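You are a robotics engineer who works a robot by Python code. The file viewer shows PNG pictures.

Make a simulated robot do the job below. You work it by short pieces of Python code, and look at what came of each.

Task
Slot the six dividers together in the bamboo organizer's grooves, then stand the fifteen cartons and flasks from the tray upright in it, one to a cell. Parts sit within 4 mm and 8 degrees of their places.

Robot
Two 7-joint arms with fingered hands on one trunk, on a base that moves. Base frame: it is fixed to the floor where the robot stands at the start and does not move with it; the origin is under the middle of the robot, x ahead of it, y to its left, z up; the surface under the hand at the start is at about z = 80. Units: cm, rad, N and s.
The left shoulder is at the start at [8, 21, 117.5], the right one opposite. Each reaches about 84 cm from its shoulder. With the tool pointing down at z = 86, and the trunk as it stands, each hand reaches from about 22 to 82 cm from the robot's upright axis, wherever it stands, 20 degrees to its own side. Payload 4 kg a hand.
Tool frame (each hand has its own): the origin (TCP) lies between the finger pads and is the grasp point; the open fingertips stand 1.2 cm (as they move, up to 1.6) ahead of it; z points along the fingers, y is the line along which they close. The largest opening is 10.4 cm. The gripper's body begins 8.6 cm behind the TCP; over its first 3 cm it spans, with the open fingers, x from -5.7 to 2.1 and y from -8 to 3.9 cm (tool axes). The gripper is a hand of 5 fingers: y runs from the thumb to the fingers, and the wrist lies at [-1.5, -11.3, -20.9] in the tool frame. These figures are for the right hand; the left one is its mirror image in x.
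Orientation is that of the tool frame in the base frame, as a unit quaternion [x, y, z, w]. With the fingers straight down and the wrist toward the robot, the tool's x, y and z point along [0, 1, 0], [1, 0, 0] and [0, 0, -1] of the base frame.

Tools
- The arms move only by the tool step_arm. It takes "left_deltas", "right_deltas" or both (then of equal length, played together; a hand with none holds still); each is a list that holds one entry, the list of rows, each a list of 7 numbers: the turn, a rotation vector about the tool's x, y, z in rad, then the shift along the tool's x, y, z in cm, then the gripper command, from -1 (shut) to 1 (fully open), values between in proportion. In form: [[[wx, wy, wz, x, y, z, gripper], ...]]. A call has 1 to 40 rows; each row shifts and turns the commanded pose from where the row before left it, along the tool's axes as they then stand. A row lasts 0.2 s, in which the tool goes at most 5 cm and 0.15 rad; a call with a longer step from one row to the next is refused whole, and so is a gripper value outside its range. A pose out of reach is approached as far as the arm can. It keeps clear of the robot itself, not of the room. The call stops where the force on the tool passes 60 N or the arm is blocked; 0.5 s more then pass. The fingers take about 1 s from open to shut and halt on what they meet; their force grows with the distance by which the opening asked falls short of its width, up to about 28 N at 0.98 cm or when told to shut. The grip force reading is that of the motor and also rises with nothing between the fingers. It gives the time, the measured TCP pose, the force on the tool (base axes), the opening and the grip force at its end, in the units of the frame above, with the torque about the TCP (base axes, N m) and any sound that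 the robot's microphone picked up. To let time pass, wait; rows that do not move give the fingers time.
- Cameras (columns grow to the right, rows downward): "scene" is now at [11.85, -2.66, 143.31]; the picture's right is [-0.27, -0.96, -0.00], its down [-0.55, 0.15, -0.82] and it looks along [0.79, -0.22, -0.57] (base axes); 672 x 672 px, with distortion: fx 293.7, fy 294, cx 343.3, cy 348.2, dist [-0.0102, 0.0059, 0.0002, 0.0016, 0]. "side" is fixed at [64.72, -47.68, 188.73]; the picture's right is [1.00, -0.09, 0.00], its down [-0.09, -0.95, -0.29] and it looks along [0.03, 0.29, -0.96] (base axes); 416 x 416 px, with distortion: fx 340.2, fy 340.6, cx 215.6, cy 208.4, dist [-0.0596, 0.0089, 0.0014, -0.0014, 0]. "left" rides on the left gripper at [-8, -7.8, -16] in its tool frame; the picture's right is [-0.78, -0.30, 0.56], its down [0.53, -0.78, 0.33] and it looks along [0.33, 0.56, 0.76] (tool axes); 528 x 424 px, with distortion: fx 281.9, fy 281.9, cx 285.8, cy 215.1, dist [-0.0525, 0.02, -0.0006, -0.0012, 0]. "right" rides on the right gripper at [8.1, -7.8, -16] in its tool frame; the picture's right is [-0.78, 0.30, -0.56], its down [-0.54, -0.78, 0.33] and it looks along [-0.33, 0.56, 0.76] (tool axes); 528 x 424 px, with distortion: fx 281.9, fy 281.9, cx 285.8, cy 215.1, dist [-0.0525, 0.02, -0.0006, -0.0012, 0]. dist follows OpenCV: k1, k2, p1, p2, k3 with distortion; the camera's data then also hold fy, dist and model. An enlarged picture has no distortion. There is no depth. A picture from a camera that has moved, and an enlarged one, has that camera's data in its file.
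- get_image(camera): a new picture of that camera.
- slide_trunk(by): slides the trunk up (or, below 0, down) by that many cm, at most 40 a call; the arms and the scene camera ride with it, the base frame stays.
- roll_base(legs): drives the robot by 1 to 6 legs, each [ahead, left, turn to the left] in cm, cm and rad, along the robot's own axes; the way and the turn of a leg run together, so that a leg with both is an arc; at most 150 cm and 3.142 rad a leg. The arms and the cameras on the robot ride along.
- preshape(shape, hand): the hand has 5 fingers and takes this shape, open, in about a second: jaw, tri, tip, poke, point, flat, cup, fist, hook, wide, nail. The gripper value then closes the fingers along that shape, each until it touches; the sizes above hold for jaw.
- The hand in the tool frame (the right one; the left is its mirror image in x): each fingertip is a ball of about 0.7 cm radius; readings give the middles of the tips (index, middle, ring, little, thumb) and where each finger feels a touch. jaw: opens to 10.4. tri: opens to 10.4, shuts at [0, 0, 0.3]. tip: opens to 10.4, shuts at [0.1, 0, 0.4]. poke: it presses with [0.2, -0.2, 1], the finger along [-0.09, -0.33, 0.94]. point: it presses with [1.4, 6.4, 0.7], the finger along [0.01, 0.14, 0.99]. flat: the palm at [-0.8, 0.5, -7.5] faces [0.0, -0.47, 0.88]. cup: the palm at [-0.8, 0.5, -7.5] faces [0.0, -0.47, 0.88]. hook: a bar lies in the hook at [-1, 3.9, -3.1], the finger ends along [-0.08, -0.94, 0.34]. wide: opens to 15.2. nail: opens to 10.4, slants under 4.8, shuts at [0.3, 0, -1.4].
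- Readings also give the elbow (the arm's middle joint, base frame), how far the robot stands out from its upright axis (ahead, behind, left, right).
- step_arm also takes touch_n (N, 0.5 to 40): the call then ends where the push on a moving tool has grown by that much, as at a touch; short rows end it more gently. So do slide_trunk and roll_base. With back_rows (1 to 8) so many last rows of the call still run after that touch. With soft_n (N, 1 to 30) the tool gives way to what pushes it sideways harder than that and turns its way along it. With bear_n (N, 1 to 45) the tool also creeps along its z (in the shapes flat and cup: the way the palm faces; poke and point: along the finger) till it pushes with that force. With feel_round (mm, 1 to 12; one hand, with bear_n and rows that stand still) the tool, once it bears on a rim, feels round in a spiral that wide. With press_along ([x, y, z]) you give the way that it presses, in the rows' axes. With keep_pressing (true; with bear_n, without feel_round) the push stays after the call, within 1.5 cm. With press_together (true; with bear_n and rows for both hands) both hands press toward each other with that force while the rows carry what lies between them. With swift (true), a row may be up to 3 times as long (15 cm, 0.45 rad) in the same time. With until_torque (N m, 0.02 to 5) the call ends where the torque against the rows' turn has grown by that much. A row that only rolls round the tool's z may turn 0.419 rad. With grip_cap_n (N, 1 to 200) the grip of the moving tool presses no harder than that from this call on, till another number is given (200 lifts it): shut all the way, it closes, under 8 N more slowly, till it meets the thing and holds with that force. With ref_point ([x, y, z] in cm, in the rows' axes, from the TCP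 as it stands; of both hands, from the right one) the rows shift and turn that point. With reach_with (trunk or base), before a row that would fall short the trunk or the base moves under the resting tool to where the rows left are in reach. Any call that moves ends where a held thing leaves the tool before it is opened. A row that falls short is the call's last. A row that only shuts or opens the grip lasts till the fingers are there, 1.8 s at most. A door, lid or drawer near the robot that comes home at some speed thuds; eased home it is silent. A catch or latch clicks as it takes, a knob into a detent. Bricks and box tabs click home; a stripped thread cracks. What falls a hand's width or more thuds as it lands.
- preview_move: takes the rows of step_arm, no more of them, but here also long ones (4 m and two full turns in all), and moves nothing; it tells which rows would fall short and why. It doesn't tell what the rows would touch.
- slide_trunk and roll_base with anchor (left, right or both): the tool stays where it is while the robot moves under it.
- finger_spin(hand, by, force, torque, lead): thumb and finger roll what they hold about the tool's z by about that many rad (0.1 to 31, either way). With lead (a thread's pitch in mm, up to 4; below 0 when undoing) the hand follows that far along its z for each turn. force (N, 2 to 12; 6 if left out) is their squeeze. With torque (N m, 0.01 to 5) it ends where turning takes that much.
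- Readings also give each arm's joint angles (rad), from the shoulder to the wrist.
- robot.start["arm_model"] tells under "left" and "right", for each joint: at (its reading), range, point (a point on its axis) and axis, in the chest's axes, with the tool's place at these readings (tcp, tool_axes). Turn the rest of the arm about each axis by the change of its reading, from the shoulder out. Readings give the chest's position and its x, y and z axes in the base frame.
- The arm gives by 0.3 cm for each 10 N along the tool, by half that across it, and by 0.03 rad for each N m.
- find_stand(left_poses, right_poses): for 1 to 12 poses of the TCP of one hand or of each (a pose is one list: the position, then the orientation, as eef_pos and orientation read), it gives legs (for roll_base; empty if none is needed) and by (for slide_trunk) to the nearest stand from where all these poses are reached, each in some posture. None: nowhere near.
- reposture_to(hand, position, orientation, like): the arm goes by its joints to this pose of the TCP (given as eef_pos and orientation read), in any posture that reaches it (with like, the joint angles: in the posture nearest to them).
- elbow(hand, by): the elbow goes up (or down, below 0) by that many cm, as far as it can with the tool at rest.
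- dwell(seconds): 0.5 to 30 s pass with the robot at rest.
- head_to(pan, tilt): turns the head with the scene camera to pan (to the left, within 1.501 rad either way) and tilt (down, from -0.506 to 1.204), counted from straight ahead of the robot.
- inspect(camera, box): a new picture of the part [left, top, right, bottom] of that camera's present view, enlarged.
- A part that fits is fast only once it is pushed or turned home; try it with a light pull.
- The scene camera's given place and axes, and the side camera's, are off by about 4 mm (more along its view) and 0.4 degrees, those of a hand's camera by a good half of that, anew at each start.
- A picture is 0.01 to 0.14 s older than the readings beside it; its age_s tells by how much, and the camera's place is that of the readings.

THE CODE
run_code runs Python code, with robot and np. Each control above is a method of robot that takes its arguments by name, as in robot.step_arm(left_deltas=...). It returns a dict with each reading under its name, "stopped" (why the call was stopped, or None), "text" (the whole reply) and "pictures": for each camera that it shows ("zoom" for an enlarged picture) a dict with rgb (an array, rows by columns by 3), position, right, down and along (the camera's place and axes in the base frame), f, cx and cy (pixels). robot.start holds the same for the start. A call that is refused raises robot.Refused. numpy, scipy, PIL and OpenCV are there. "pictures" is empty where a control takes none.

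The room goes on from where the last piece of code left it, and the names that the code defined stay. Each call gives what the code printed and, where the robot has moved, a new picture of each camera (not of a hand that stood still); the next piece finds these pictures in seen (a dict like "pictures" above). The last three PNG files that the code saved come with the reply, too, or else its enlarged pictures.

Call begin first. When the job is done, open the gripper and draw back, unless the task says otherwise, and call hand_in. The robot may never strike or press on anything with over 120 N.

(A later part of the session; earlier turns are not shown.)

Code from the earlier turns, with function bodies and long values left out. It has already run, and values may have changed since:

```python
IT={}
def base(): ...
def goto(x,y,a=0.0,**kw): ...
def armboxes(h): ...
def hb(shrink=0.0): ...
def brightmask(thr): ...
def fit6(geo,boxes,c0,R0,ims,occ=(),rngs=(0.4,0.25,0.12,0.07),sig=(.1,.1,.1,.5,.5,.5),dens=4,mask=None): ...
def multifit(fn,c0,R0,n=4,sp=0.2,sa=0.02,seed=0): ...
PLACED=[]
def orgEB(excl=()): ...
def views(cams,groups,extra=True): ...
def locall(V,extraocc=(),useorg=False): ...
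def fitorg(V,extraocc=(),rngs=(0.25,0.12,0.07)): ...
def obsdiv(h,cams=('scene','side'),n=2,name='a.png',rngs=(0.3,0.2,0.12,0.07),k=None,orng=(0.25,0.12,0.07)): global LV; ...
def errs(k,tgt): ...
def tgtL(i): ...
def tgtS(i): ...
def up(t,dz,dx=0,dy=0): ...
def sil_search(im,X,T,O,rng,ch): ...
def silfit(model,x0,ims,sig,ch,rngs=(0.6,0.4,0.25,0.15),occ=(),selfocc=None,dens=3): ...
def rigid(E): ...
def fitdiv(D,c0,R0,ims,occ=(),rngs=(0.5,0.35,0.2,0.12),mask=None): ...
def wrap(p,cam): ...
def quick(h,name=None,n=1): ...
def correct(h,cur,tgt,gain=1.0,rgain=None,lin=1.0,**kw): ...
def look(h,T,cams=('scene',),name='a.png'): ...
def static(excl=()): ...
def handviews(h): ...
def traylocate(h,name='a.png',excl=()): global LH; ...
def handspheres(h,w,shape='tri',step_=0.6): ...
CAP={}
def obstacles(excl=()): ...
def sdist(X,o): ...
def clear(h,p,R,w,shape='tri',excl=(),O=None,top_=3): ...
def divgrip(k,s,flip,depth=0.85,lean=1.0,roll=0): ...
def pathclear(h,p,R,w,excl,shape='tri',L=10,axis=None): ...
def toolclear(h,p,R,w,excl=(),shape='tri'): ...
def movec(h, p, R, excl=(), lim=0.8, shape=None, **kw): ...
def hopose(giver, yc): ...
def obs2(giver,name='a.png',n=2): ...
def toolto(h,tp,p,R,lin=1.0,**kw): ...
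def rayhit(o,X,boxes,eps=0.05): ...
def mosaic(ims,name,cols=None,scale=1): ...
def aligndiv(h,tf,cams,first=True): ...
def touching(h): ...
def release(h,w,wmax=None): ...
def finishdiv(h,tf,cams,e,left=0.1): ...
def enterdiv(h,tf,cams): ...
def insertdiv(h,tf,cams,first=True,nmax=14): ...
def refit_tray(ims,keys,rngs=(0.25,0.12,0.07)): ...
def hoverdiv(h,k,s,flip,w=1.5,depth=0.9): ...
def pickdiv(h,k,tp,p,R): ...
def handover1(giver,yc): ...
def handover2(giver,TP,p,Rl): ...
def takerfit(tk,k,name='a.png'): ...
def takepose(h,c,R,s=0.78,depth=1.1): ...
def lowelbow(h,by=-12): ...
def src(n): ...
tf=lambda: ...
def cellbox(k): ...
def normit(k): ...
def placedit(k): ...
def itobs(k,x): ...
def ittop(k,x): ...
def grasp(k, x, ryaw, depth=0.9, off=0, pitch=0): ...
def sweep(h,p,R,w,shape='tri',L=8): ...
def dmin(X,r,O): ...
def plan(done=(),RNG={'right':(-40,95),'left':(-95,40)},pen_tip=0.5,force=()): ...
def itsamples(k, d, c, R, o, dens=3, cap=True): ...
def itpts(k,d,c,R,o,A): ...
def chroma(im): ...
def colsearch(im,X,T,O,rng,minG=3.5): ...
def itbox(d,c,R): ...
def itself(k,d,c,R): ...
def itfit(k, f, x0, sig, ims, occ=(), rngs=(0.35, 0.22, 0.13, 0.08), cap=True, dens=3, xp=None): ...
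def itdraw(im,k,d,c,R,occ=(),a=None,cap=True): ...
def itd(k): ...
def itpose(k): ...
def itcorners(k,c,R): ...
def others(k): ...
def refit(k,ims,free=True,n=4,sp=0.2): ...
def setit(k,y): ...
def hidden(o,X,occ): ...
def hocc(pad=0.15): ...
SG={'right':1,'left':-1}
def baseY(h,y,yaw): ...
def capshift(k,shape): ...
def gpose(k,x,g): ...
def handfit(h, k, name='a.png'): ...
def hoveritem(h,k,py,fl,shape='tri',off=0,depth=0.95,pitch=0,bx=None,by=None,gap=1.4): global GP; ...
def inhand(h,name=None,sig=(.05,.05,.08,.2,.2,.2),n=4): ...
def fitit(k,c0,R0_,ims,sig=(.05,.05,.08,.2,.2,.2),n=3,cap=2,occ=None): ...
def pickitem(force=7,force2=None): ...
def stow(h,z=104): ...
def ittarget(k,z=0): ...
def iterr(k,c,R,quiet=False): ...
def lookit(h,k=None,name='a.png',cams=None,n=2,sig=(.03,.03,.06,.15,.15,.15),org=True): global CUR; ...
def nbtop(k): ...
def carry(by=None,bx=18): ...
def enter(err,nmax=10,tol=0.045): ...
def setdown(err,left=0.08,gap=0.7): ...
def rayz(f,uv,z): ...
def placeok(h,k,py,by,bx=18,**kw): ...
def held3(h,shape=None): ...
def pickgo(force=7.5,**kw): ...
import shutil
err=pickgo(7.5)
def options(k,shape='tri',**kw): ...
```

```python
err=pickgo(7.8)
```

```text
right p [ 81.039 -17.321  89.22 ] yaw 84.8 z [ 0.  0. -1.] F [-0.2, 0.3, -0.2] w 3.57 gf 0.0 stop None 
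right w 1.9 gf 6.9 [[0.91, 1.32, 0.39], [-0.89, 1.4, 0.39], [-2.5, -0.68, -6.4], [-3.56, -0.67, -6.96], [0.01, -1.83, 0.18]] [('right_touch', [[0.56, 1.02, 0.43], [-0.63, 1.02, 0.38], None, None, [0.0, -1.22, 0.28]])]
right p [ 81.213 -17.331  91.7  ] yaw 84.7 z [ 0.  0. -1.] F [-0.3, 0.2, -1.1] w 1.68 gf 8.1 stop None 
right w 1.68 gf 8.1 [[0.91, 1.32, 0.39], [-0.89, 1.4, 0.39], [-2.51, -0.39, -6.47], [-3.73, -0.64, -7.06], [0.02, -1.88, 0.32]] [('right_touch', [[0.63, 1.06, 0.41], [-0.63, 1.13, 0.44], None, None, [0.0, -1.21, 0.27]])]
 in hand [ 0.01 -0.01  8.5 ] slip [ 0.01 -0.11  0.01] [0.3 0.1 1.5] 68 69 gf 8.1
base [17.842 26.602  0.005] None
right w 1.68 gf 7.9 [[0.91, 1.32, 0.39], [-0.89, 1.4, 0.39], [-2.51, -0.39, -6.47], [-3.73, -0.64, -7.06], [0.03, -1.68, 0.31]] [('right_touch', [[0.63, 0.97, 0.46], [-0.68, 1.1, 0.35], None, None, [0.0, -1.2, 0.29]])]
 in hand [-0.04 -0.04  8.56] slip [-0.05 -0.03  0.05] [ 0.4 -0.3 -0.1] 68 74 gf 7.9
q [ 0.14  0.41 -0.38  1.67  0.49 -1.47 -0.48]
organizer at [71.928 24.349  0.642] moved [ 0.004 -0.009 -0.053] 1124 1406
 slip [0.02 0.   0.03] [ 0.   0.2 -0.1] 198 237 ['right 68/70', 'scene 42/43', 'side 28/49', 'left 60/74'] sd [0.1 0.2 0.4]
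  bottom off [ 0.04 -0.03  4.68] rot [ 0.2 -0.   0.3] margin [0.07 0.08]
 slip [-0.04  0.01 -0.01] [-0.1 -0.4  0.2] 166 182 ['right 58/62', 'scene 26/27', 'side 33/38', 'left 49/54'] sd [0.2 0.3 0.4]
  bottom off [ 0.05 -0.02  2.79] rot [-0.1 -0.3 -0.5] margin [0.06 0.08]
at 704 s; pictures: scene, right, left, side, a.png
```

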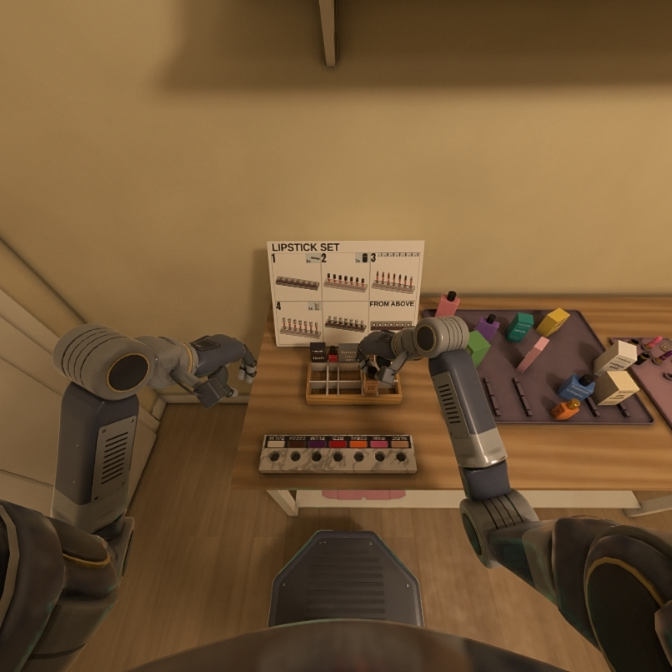

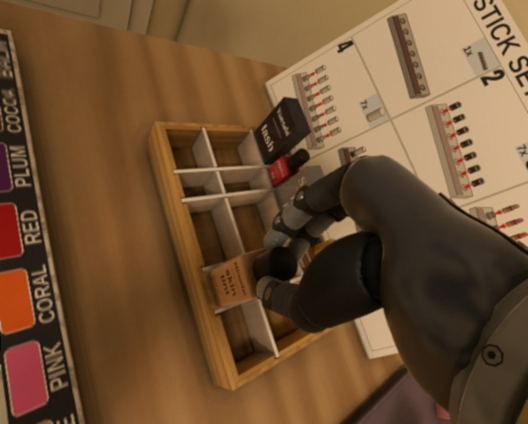

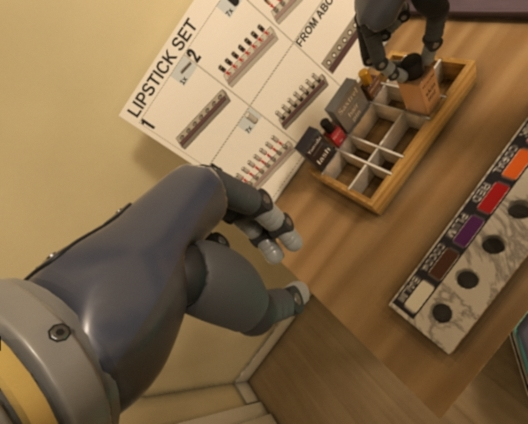

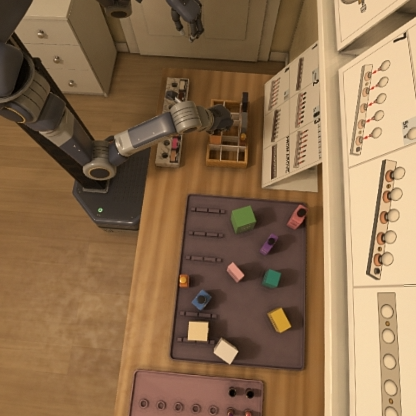

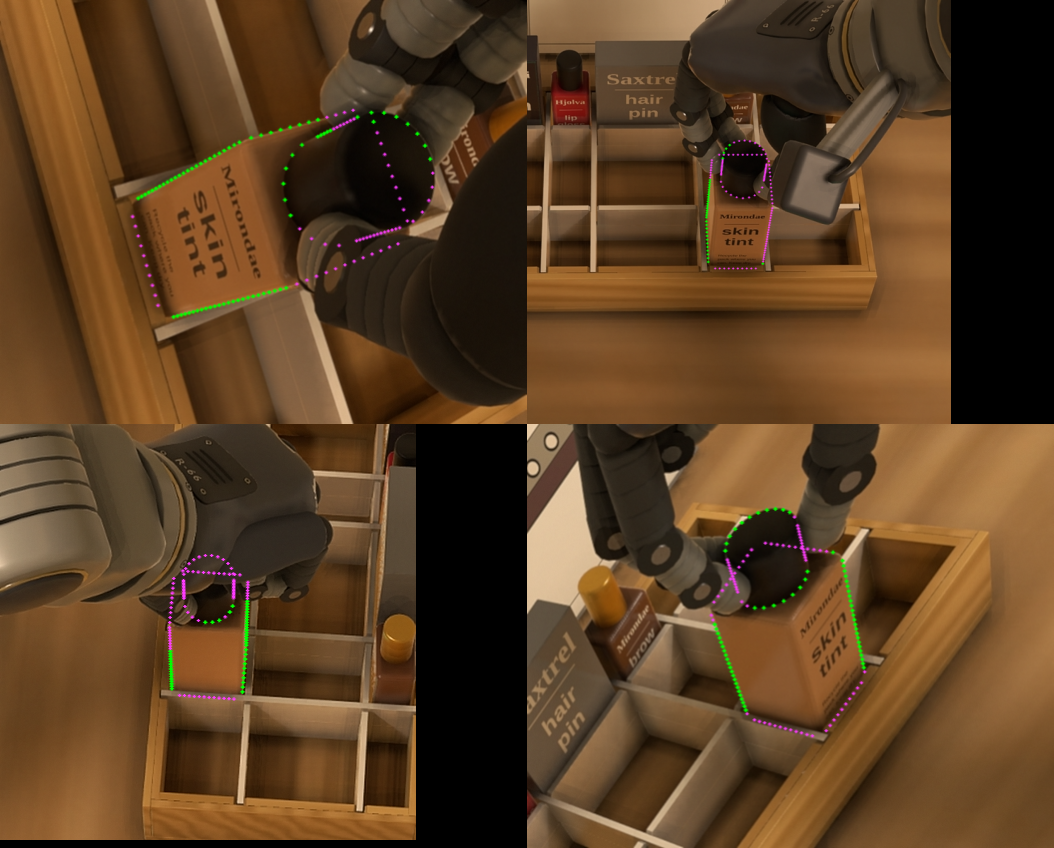

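```python
setdown(err);shutil.copy('a.png','b.png')
stow('right');options('blue')
hoveritem('right','blue',0,0,depth=0.95)
```

```text
right p [67.641 20.02  89.44 ] yaw 47.1 z [ 0.007  0.01  -1.   ] F [0.1, -0.2, -1.4] w 1.66 gf 8.3 stop None 
right w 2.84 gf 0.2 [[0.9, 2.14, 0.46], [-0.91, 2.18, 0.42], [-2.5, -0.7, -5.62], [-3.62, -0.75, -6.2], [0.05, -2.24, 0.35]] []
right p [67.752 20.08  92.69 ] yaw 47.1 z [ 0.005  0.011 -1.   ] F [0.1, -0.2, 1.3] w 2.84 gf 0.0 stop None 
 fit 179 205 ['right 59/62', 'scene 34/36', 'side 45/54', 'left 41/49']
  bottom off [ 0.03 -0.05  0.05] rot [-0.1 -0.1  0.4] margin [0.08 0.05]
blue left -45 0 pick yaw -80 (1.88, 'cream', 'middle') (0.86, 'tan', 'thumb')
blue left -30 0 pick yaw -65 (2.19, 'cream', 'index') (1.29, 'tan', 'thumb')
blue left -15 0 pick yaw -50 (2.41, 'cream', 'index') (1.84, 'tan', 'thumb')
blue left 0 0 pick yaw -35 (2.85, 'cream', 'index') (1.54, 'tan', 'middle')
blue left 15 0 pick yaw -20 (3.46, 'orangecap', 'thumb') (1.07, 'tan', 'middle')
blue left 30 0 pick yaw -5 (3.84, 'orange', 'thumb') (0.72, 'tan', 'middle')
blue left 45 0 pick yaw 10 (4.35, 'orange', 'thumb') (0.43, 'tancap', 'middle')
blue right 0 0 pick yaw -35 (2.52, 'cream', 'middle') (1.54, 'tan', 'index')
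blue right 15 0 pick yaw -20 (3.34, 'orangecap', 'thumb') (1.07, 'tan', 'index')
blue right 30 0 pick yaw -5 (3.84, 'orange', 'thumb') (0.72, 'tan', 'index')
blue right 45 0 pick yaw 10 (4.27, 'cream', 'little') (0.41, 'tancap', 'index')
blue right 60 0 pick yaw 25 (4.19, 'cream', 'thumb') (-0.24, 'tancap', 'index')
blue right 75 0 pick yaw 40 (3.45, 'cream', 'thumb') (-0.46, 'tancap', 'index')
blue right 90 0 pick yaw 55 (2.83, 'cream', 'thumb') (-0.67, 'tancap', 'middle')
pick yaw -35 clear [(2.5, 'cream', 'middle'), (3.05, 'orangecap', 'thumb')] place [(1.54, 'tan', 'index'), (2.32, 'tancap', 'index')]
base [ 18.02  -11.15   -0.003] None
right w 3.48 gf 0.1 [[0.85, 2.49, 0.45], [-0.88, 2.51, 0.41], [-2.49, -0.69, -5.51], [-3.62, -0.75, -6.2], [-0.02, -2.57, 0.25]] []
 seen off by [0.05 0.04 0.11 0.12] 81 85 sd [0.01 0.03 0.05 0.49]
 to go [ 0.148  0.081 -2.802] [ 0.171 -0.488 -0.328] q [ 0.12  0.27 -0.3   1.76 -0.37 -1.55  0.72]
at 718 s; pictures: scene, right, left, side, b.png, a.png
```

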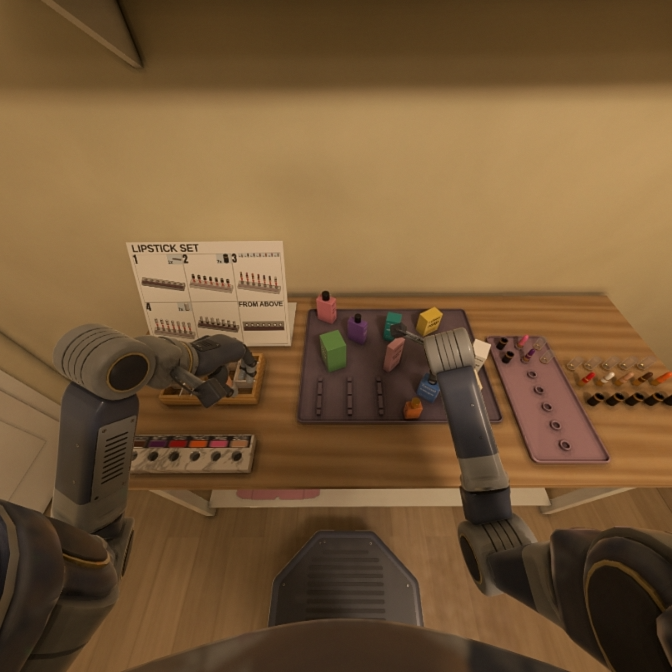

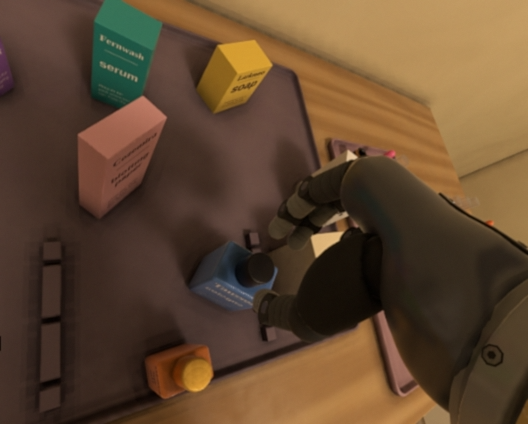

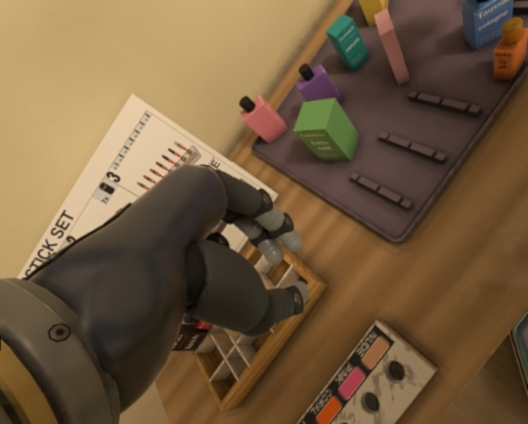

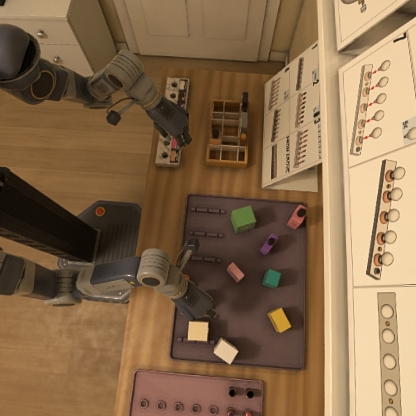

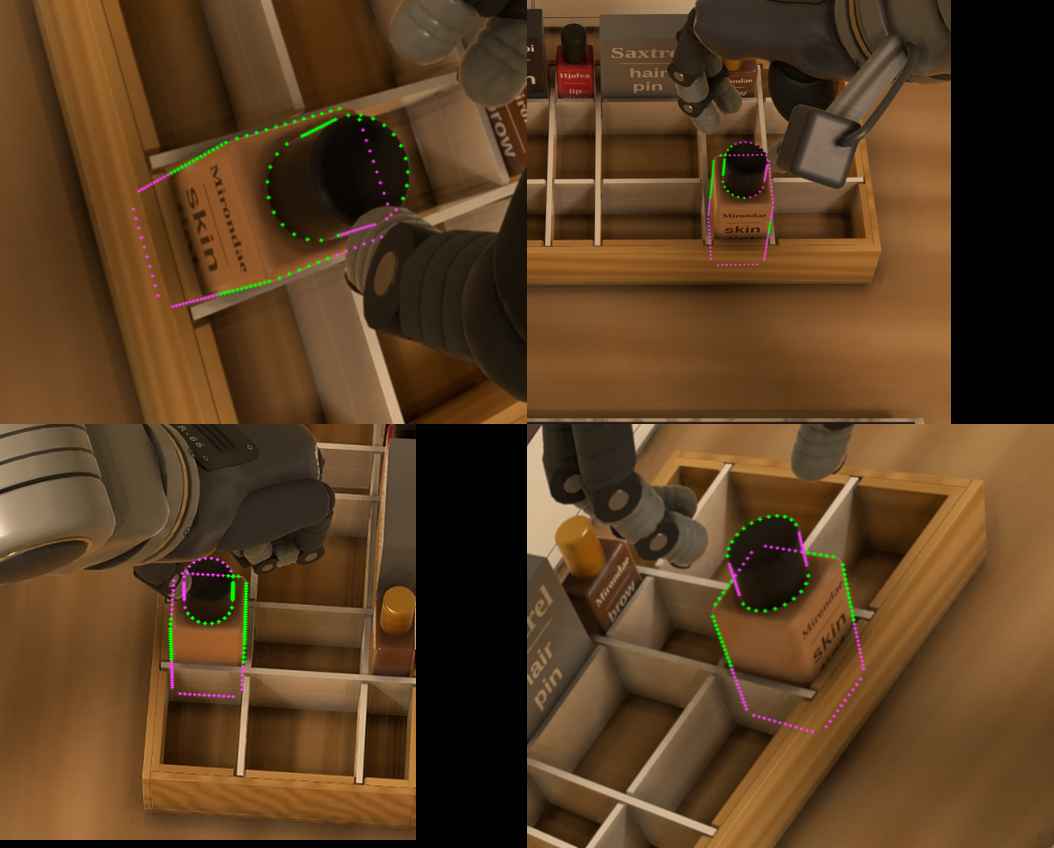

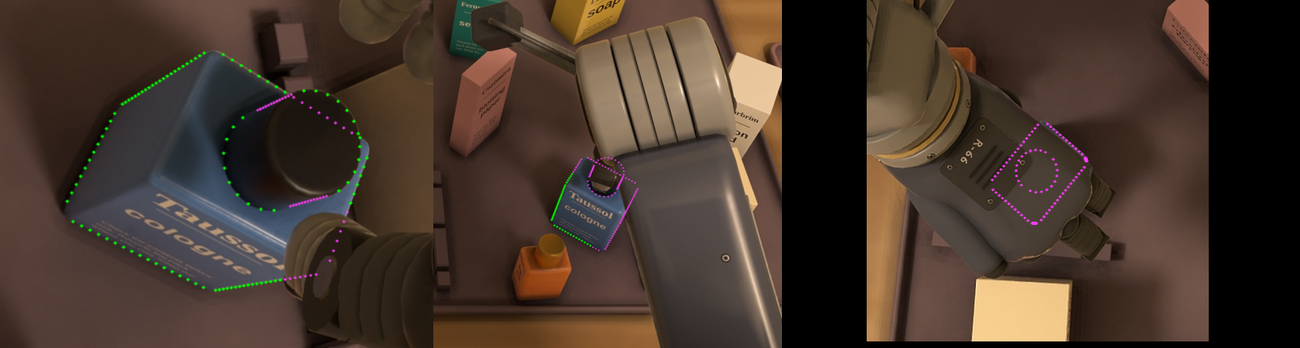

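```python
def pickgo(force=7.5,force2=None,**kw):
    pickitem(force,force2)
    if not held3(GP['h']): raise RuntimeError('not all fingers touch')
    return enter(carry(**kw))
err=pickgo(7.8,11,by=27)
```

```text
right p [ 67.992 -32.822  88.75 ] yaw -35.4 z [-0.002 -0.001 -1.   ] F [1.0, -0.4, 0.5] w 3.48 gf 0.0 stop None 
right w 1.75 gf 7.3 [[0.88, 1.45, 0.39], [-0.88, 1.5, 0.39], [-2.53, -0.61, -6.49], [-3.67, -0.58, -6.97], [-0.06, -1.73, 0.26]] [('right_touch', [[0.57, 1.0, 0.4], [-0.55, 1.03, 0.36], None, None, [-0.06, -1.14, 0.3]])]
right w 1.56 gf 11.2 [[0.88, 1.45, 0.39], [-0.88, 1.5, 0.39], [-2.46, -0.48, -6.53], [-3.67, -0.58, -6.97], [-0.06, -1.73, 0.26]] [('right_touch', [[0.6, 1.01, 0.44], [-0.71, 1.03, 0.33], None, None, [-0.11, -1.08, 0.31]])]
right p [ 68.102 -32.813  91.28 ] yaw -35.4 z [ 0.001 -0.002 -1.   ] F [-0.4, -0.6, -1.1] w 1.6 gf 11.1 stop None 
right w 1.6 gf 11.1 [[0.96, 1.36, 0.39], [-0.97, 1.51, 0.5], [-2.51, -0.37, -6.53], [-3.67, -0.58, -6.97], [-0.01, -1.58, 0.28]] [('right_touch', [[0.62, 1.04, 0.43], [-0.7, 1.1, 0.43], None, None, [-0.06, -1.1, 0.34]])]
 in hand [-0.12 -0.09  8.09] slip [-0.12 -0.19  0.01] [ 1.2 -0.1  0.7] 62 63 gf 11.1
base [17.893 27.058  0.005] None
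right w 1.53 gf 11.3 [[0.96, 1.36, 0.39], [-0.77, 1.49, 0.4], [-2.51, -0.37, -6.53], [-3.67, -0.58, -6.97], [-0.02, -1.71, 0.29]] [('right_touch', [[0.66, 0.96, 0.35], [-0.6, 1.1, 0.36], None, None, [-0.16, -1.11, 0.28]])]
 in hand [-0.05  0.02  8.13] slip [0.06 0.11 0.04] [-1.   0.5 -2.5] 63 65 gf 11.3
q [ 0.06  0.42 -0.38  1.88 -0.07 -1.66  0.33]
 slip [0.04 0.   0.03] [-0.  -0.   2.4] 155 184 ['right 61/63', 'scene 70/79', 'side 24/37'] sd [0.2 0.3 0.4]
  bottom off [-0.04 -0.21 10.15] rot [ 0.1  0.1 -2.7] margin [-0.03 -0.17]
 slip [-0.01  0.01  0.08] [0.1 0.  0.2] 192 233 ['right 53/64', 'scene 69/77', 'side 24/44', 'left 46/48'] sd [0.2 0.2 0.3]
  bottom off [0.1  0.02 9.74] rot [ 0.1 -0.1 -0.3] margin [0.01 0.09]
 slip [-0.03 -0.09 -0.03] [ 1.1 -0.1 -1.2] 204 237 ['right 59/62', 'scene 57/63', 'side 33/50', 'left 55/59'] sd [0.2 0.2 0.3]
  bottom off [-0.27 -0.01  5.75] rot [-0.4  1.   1.2] margin [-0.2   0.08]
 slip [0.01 0.01 0.07] [-0.   0.1  0.5] 164 202 ['right 46/52', 'scene 49/51', 'side 26/40', 'left 43/59'] sd [0.3 0.2 0.4]
  bottom off [ 0.02 -0.03  4.05] rot [ 0.1  0.2 -0.3] margin [0.09 0.08]
 slip [-0.04  0.02 -0.06] [-0.2 -0.3  0.5] 122 136 ['right 30/33', 'scene 30/31', 'side 27/32', 'left 35/40'] sd [0.3 0.3 0.6]
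  bottom off [ 0.08 -0.06  2.8 ] rot [-0.2 -0.1 -0.9] margin [0.01 0.04]
at 736 s; pictures: scene, right, left, side, a.png
```

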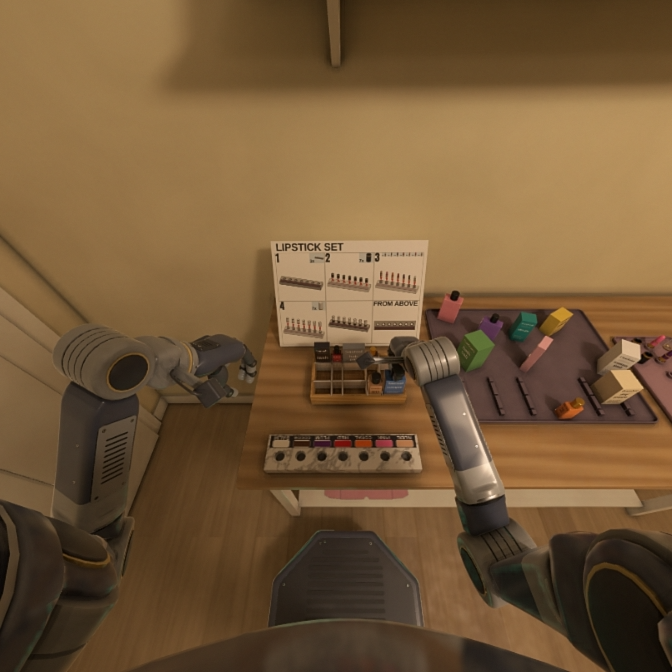

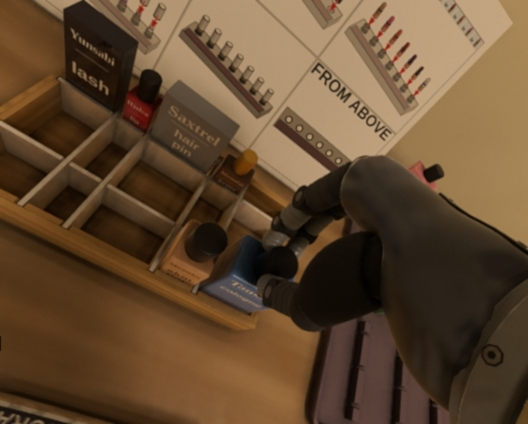

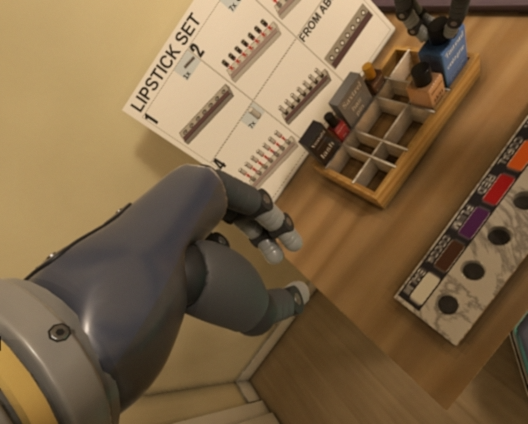

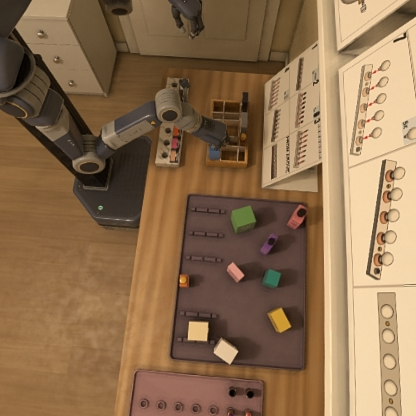

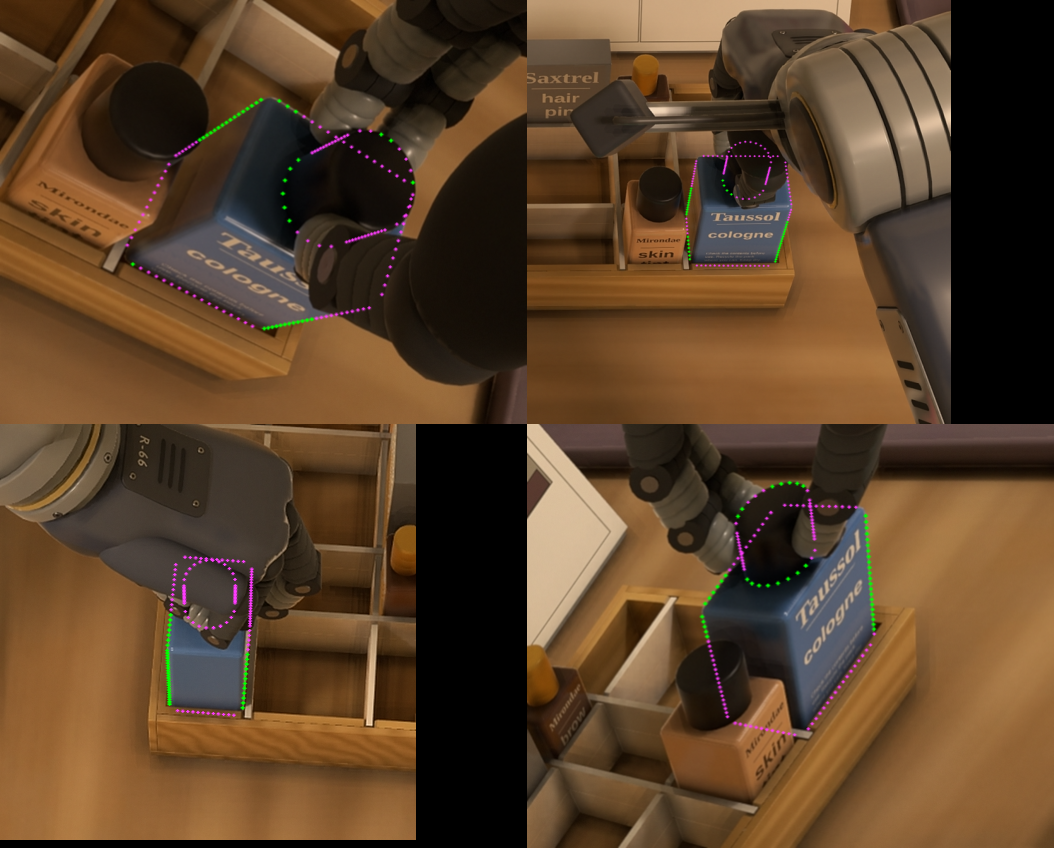

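```python
setdown(err)
stow('right');options('cream');options('orange')
PLAN=plan(done=[k for k in PLACED if k in IT])
```

```text
right p [67.608 15.719 89.14 ] yaw 1.4 z [ 0.03  -0.004 -1.   ] F [-0.3, 0.3, -0.2] w 1.58 gf 10.9 stop None 
right w 2.82 gf 0.1 [[0.85, 2.22, 0.4], [-0.76, 2.24, 0.38], [-2.48, -0.65, -5.61], [-3.57, -0.74, -6.15], [-0.06, -2.24, 0.36]] []
right p [67.666 15.678 92.34 ] yaw 1.4 z [ 0.036 -0.004 -0.999] F [0.1, 0.5, 0.2] w 2.82 gf 0.0 stop None 
 fit 143 164 ['right 35/38', 'scene 27/36', 'side 36/41', 'left 45/48']
  bottom off [-0.02  0.04  0.08] rot [-0.1 -0.1 -0. ] margin [0.11 0.09]
cream left -90 0 pick yaw -89 (2.11, 'white', 'little') (1.85, 'blue', 'index')
cream left 0 0 pick yaw 1 (1.49, 'white', 'index') (-1.09, 'bluecap', 'thumb')
cream right 0 0 pick yaw 1 (0.7, 'white', 'middle') (-1.09, 'bluecap', 'thumb')
cream right 90 0 pick yaw 91 (3.41, 'white', 'little') (1.6, 'tan', 'index')
orange left -90 0 pick yaw 5 (5.48, 'table', 'index') (1.91, 'S3', 'middle')
orange left -75 0 pick yaw 20 (5.48, 'table', 'index') (1.9, 'S3', 'middle')
orange left -60 0 pick yaw 35 (5.48, 'table', 'index') (1.9, 'S3', 'middle')
orange left 0 180 pick yaw -85 (5.48, 'table', 'index') (1.91, 'L2', 'middle')
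orange left 15 180 pick yaw -70 (5.48, 'table', 'index') (1.88, 'S1', 'middle')
orange left 30 180 pick yaw -55 (5.48, 'table', 'index') (1.89, 'S1', 'middle')
orange left 45 180 pick yaw -40 (5.48, 'table', 'index') (1.91, 'L2', 'index')
orange right -45 0 pick yaw 50 (5.48, 'table', 'index') (1.91, 'L2', 'index')
orange right -30 0 pick yaw 65 (5.48, 'table', 'index') (1.9, 'S3', 'middle')
orange right -15 0 pick yaw 80 (5.48, 'table', 'index') (1.9, 'S3', 'middle')
orange right 45 180 pick yaw -40 (5.48, 'table', 'index') (1.91, 'L2', 'middle')
orange right 60 180 pick yaw -25 (5.48, 'table', 'index') (1.88, 'S1', 'middle')
orange right 75 180 pick yaw -10 (5.48, 'table', 'index') (1.88, 'S1', 'middle')
orange right 90 180 pick yaw 5 (5.48, 'table', 'index') (1.9, 'S1', 'middle')
cost 0.49953480709177617
cream ('mid', 'E') ('left', 'tri', -90, 0, -89, 0, 0) 1.86 blue org
orange ('near', 'B') ('right', 'tri', 45, 180, -40, 0, 0) 1.96 grey org
teal ('near', 'A') ('left', 'tri', 0, 0, -15, 0, 0) 2.3 orange org
yellow ('near', 'C') ('left', 'tri', 0, 0, 31, 0, 0) 1.73 tan org
white ('mid', 'A') ('right', 'tri', 90, 0, 61, 0, 0) 1.71 black org
green ('mid', 'C') ('left', 'tri', -90, 180, 23, 0, 0) 1.35 white org
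purple ('mid', 'B') ('right', 'tip', 0, 0, 59, 0, 0) 0.85 red org
rose ('mid', 'D') ('right', 'tri', -15, 0, 49, 0, 0) 0.76 green org
pink ('far', 'E') ('right', 'tri', 0, 0, 45, 0, 0) 0.96 cream org
at 743 s; pictures: scene, right, side, a.png
```

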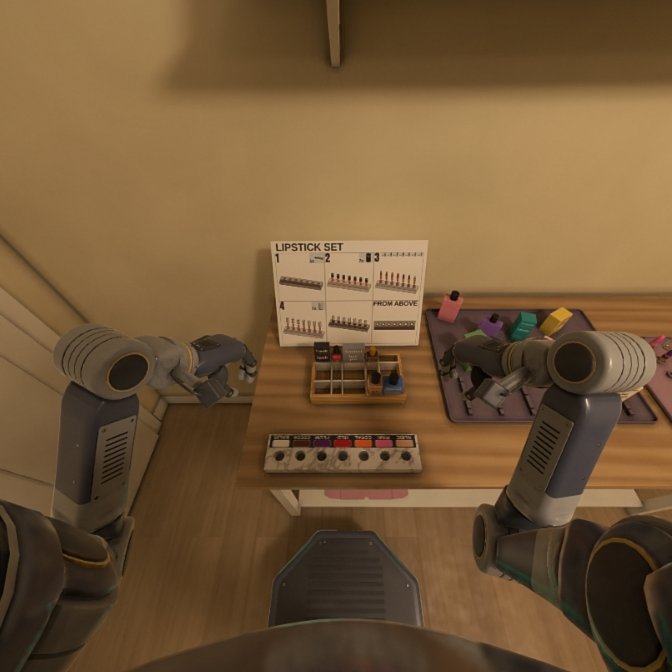

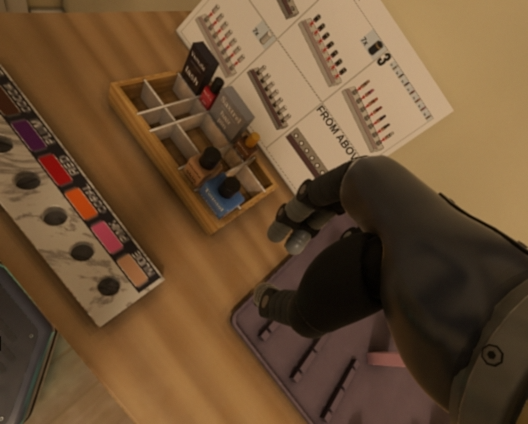

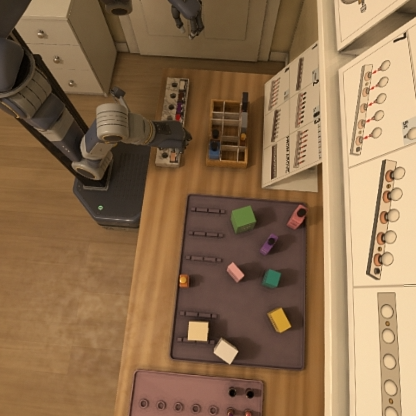

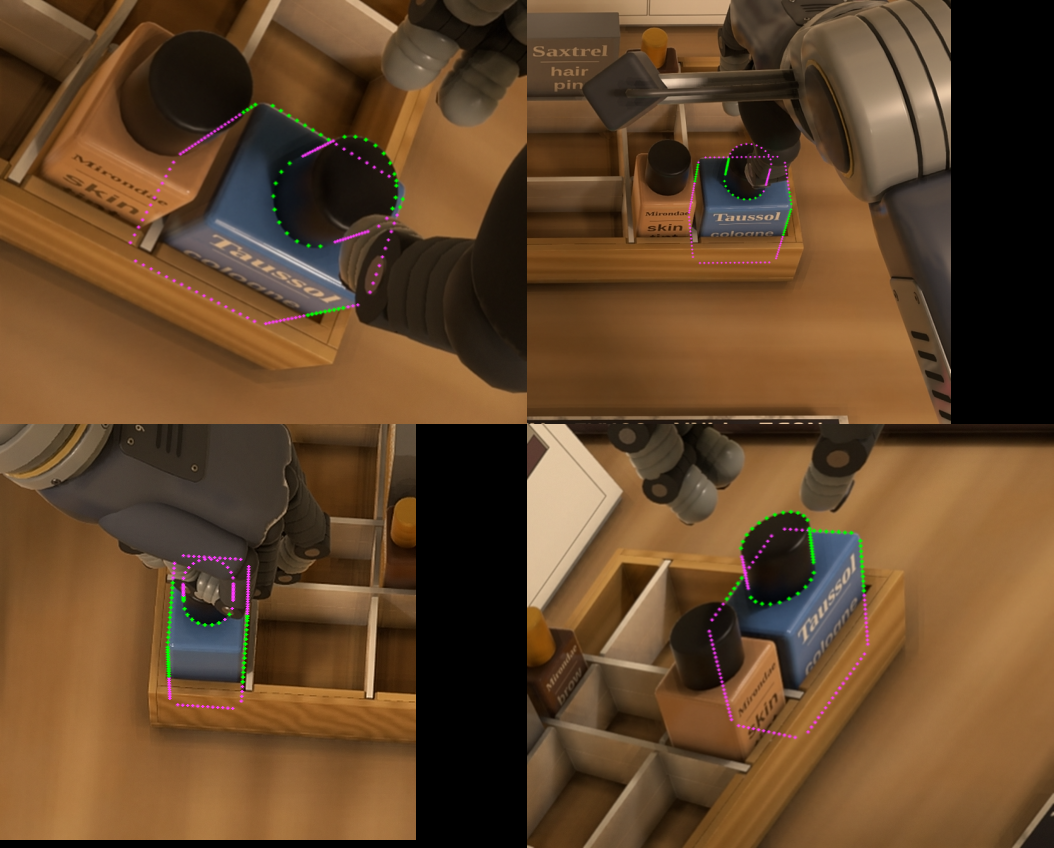

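```python
hoveritem('right','cream',90,0,depth=1.0,by=-36)
```

```text
pick yaw 91 clear [(3.38, 'white', 'little'), (6.15, 'table', 'index')] place [(1.6, 'tan', 'index'), (1.81, 'brown', 'middle')]
base [ 17.624 -35.509  -0.   ] None
right w 6.23 gf 0.1 [[0.88, 3.87, 0.42], [-0.83, 3.92, 0.36], [-2.48, -0.65, -5.61], [-3.57, -0.74, -6.15], [0.05, -4.0, 0.33]] []
 seen off by [-0.07  0.01  0.12  0.69] 112 126 sd [0.02 0.02 0.05 0.19]
 to go [-0.189 -0.015 -2.896] [0.018 0.241 0.707] q [ 0.13  0.64 -0.36  1.23  0.85 -1.66 -1.26]
at 751 s; pictures: scene, right, left, side, a.png
```

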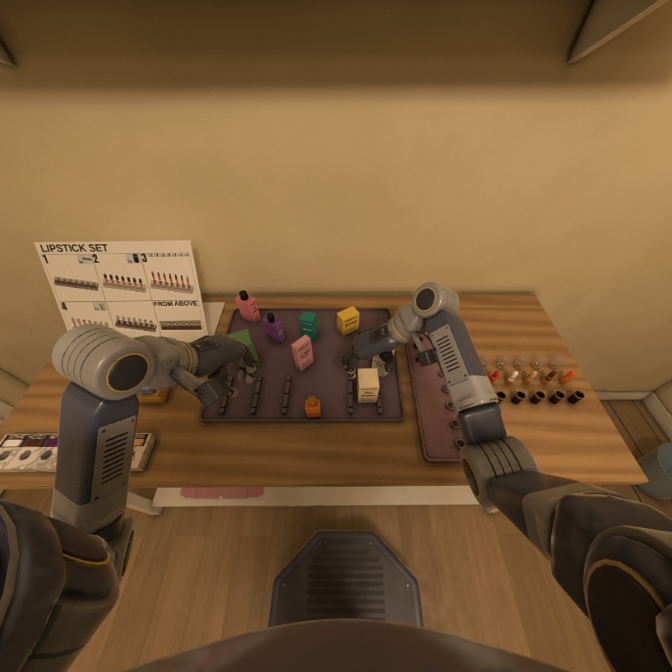

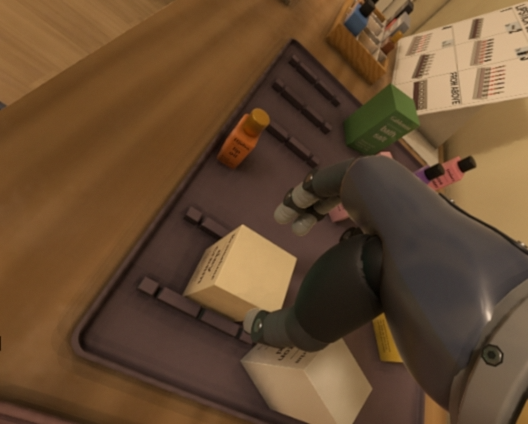

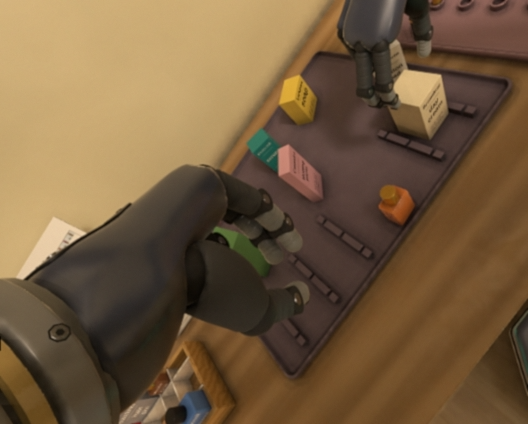

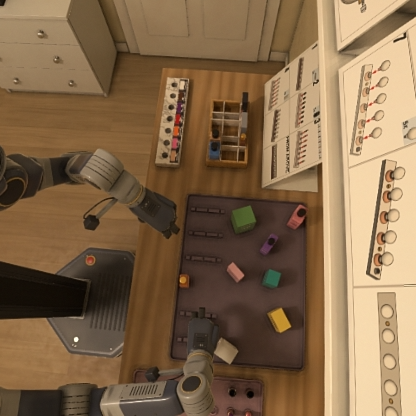

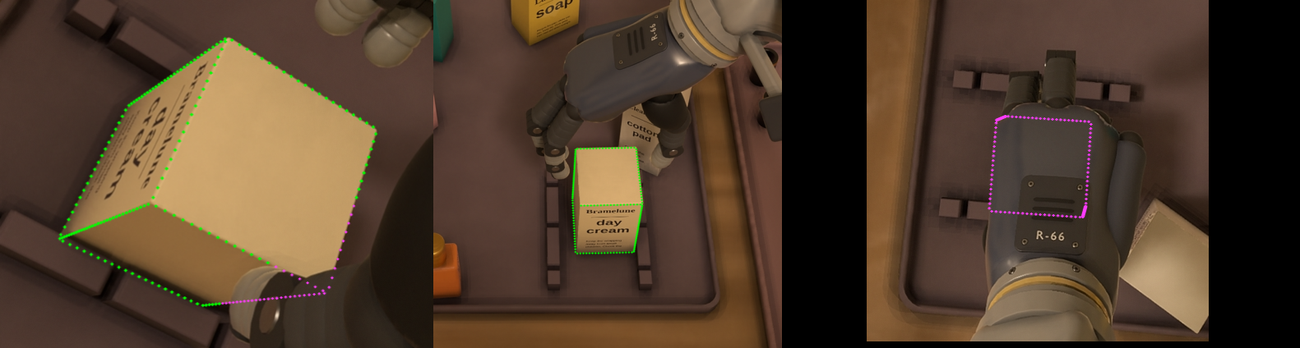

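```python
err=pickgo(7.8,by=19)
```

```text
right p [ 67.648 -41.696  87.92 ] yaw 91.5 z [ 0.004  0.002 -1.   ] F [-0.1, 0.6, 0.1] w 6.23 gf 0.1 stop None 
right w 4.44 gf 7.9 [[0.92, 2.98, 0.42], [-0.87, 2.79, 0.47], [-2.51, -0.65, -6.43], [-3.63, -0.71, -6.93], [-0.08, -3.08, 0.29]] [('right_touch', [[0.7, 2.42, 0.43], [-0.86, 2.4, 0.41], None, None, [0.01, -2.54, 0.33]])]
right p [ 67.788 -41.57   90.57 ] yaw 91.5 z [ 0.006  0.003 -1.   ] F [-0.1, -0.2, -0.5] w 4.4 gf 7.9 stop None 
right w 4.4 gf 7.9 [[1.0, 2.79, 0.43], [-0.87, 2.79, 0.47], [-2.61, -0.4, -6.59], [-3.6, -0.5, -7.1], [-0.08, -3.08, 0.29]] [('right_touch', [[0.93, 2.43, 0.42], [-0.93, 2.38, 0.36], None, None, [-0.01, -2.56, 0.35]])]
 in hand [ 0.04 -0.12  7.34] slip [ 0.04 -0.12  0.08] [0.4 0.4 0.3] 107 109 gf 7.9
base [18.038 19.041 -0.002] None
right w 4.4 gf 7.5 [[1.0, 2.79, 0.43], [-0.87, 2.79, 0.47], [-2.61, -0.4, -6.59], [-3.6, -0.5, -7.1], [-0.08, -3.08, 0.29]] [('right_touch', [[0.86, 2.42, 0.45], [-0.89, 2.45, 0.4], None, None, [-0.02, -2.62, 0.26]])]
 in hand [ 0.05 -0.11  7.36] slip [0.   0.01 0.02] [-0.   0.1 -0.2] 106 110 gf 7.5
q [ 0.04  0.87 -0.32  1.1   0.89 -1.7  -1.16]
 slip [-0.28  0.07  0.04] [-1.1 -2.1  0.1] 322 337 ['right 104/107', 'scene 95/100', 'left 123/129'] sd [0.1 0.1 0.1]
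  bottom off [ 0.46 -0.01 10.08] rot [ 1.1 -2.4  0.1] margin [-0.33  0.12]
 slip [0.11 0.04 0.06] [-0.   0.9 -0.1] 320 333 ['right 101/105', 'scene 95/99', 'left 124/125'] sd [0.1 0.1 0.1]
  bottom off [-0.13  0.17  9.82] rot [ 0.1  1.1 -0.3] margin [-0.02 -0.06]
 slip [ 0.05  0.03 -0.01] [-0.1  0.3  0.1] 313 329 ['right 100/103', 'scene 94/99', 'left 119/124'] sd [0.1 0.1 0.1]
  bottom off [-0.14  0.    9.72] rot [0.1 0.4 0.1] margin [-0.02  0.12]
 slip [ 0.01  0.01 -0.  ] [-0.   0.   0.1] 281 301 ['right 94/103', 'scene 86/91', 'left 101/102'] sd [0.1 0.1 0.2]
  bottom off [ 0.07 -0.03  5.73] rot [0.1 0.1 0. ] margin [0.05 0.1 ]
 slip [ 0.   -0.   -0.02] [0.  0.  0.1] 228 254 ['right 84/90', 'scene 65/78', 'left 79/81'] sd [0.1 0.2 0.2]
  bottom off [-0.01  0.07  4.08] rot [ 0.1  0.  -0. ] margin [0.12 0.06]
 slip [-0.02  0.01  0.02] [-0.  -0.2  0.1] 191 214 ['right 61/73', 'scene 68/68', 'left 62/69'] sd [0.2 0.2 0.2]
  bottom off [-0.   -0.05  2.86] rot [-0.3 -0.5 -0.2] margin [0.12 0.07]
at 768 s; pictures: scene, right, left, side, a.png
```

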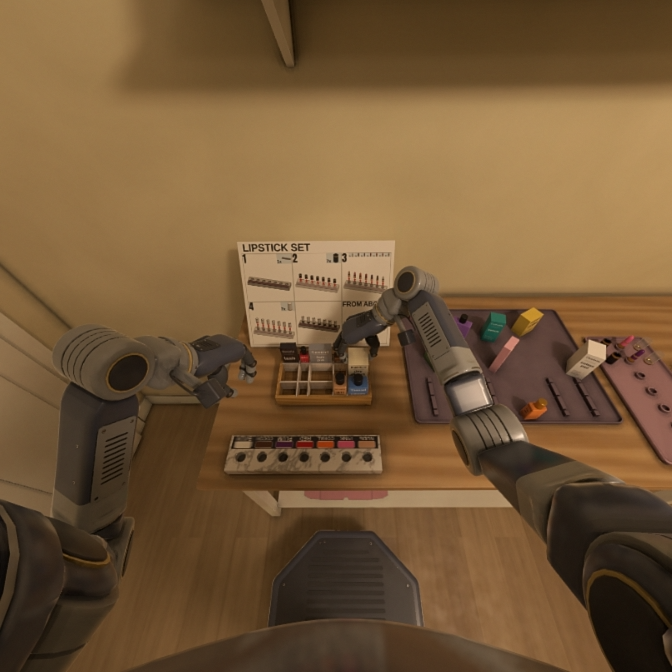

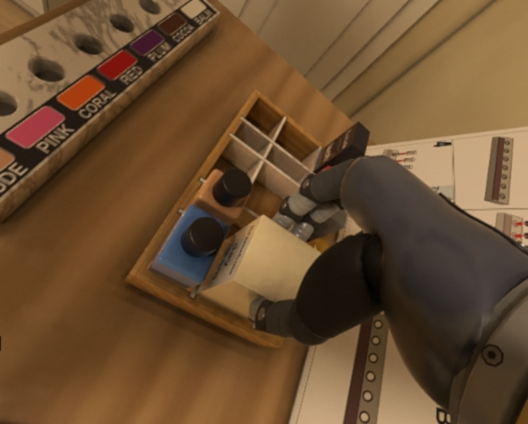

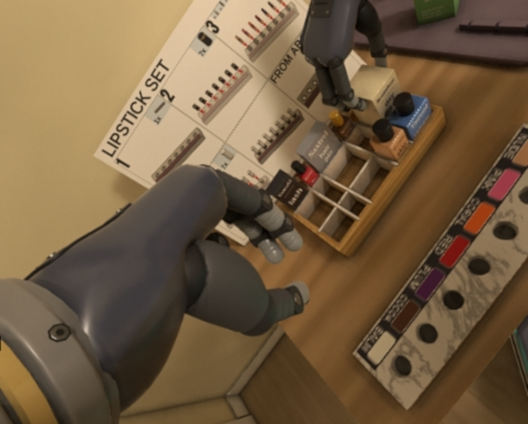

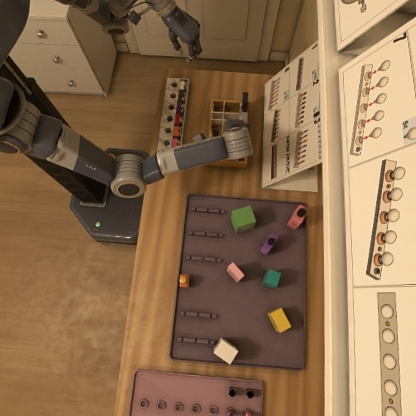

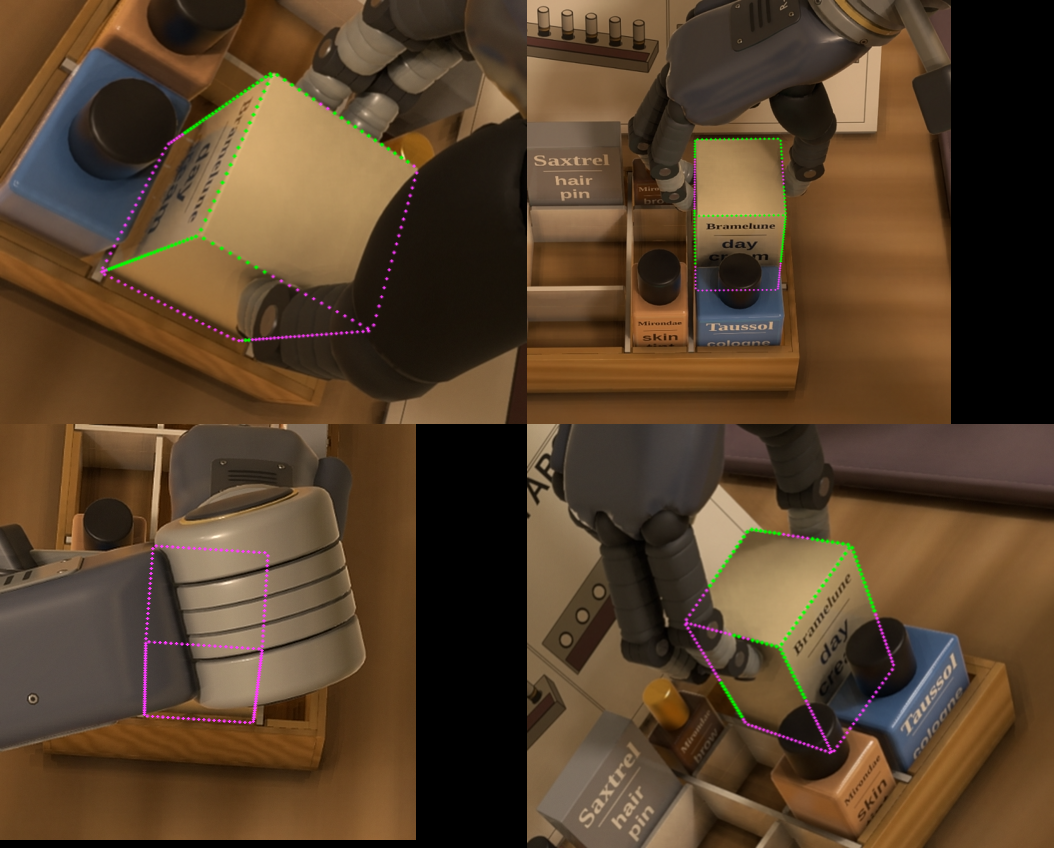

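```python
setdown(err);shutil.copy('a.png','b.png')
stow('right')
hoveritem('left','orange',-75,0,depth=0.9,bx=13)
```

```text
right p [72.637 15.702 88.42 ] yaw 90.8 z [-0.016 -0.02  -1.   ] F [-0.1, 0.6, -0.1] w 4.3 gf 8.0 stop None 
right w 5.65 gf 0.1 [[0.94, 3.55, 0.39], [-0.77, 3.5, 0.44], [-2.49, -0.67, -5.61], [-3.61, -0.89, -6.27], [-0.02, -3.66, 0.26]] []
right p [72.543 15.716 91.52 ] yaw 90.7 z [-0.014 -0.023 -1.   ] F [0.5, 0.6, -0.5] w 5.65 gf 0.0 stop None 
 fit 189 200 ['right 51/61', 'scene 79/79', 'left 59/60']
  bottom off [-0.06 -0.05  0.06] rot [ 0.2 -0.3  0.1] margin [0.07 0.08]
pick yaw 20 clear [(5.53, 'table', 'index'), (7.87, 'pink', 'middle')] place [(1.95, 'S3', 'middle'), (2.02, 'S1', 'thumb')]
base [ 13.285 -47.586   0.009] None
left w 3.13 gf 0.1 [[-0.85, 2.36, 0.45], [0.94, 2.23, 0.49], [2.5, -0.72, -5.46], [3.48, -0.84, -6.28], [-0.01, -2.38, 0.25]] []
 seen off by [ 0.09 -0.19  0.03 -0.64] 72 72 sd [0.02 0.04 0.08 0.64]
 to go [ 0.02   0.008 -2.911] [ 0.018 -0.007 -0.476] q [ 0.85  0.38 -1.22  1.81 -0.09 -1.46  0.77]
at 784 s; pictures: scene, right, left, side, b.png, a.png
```

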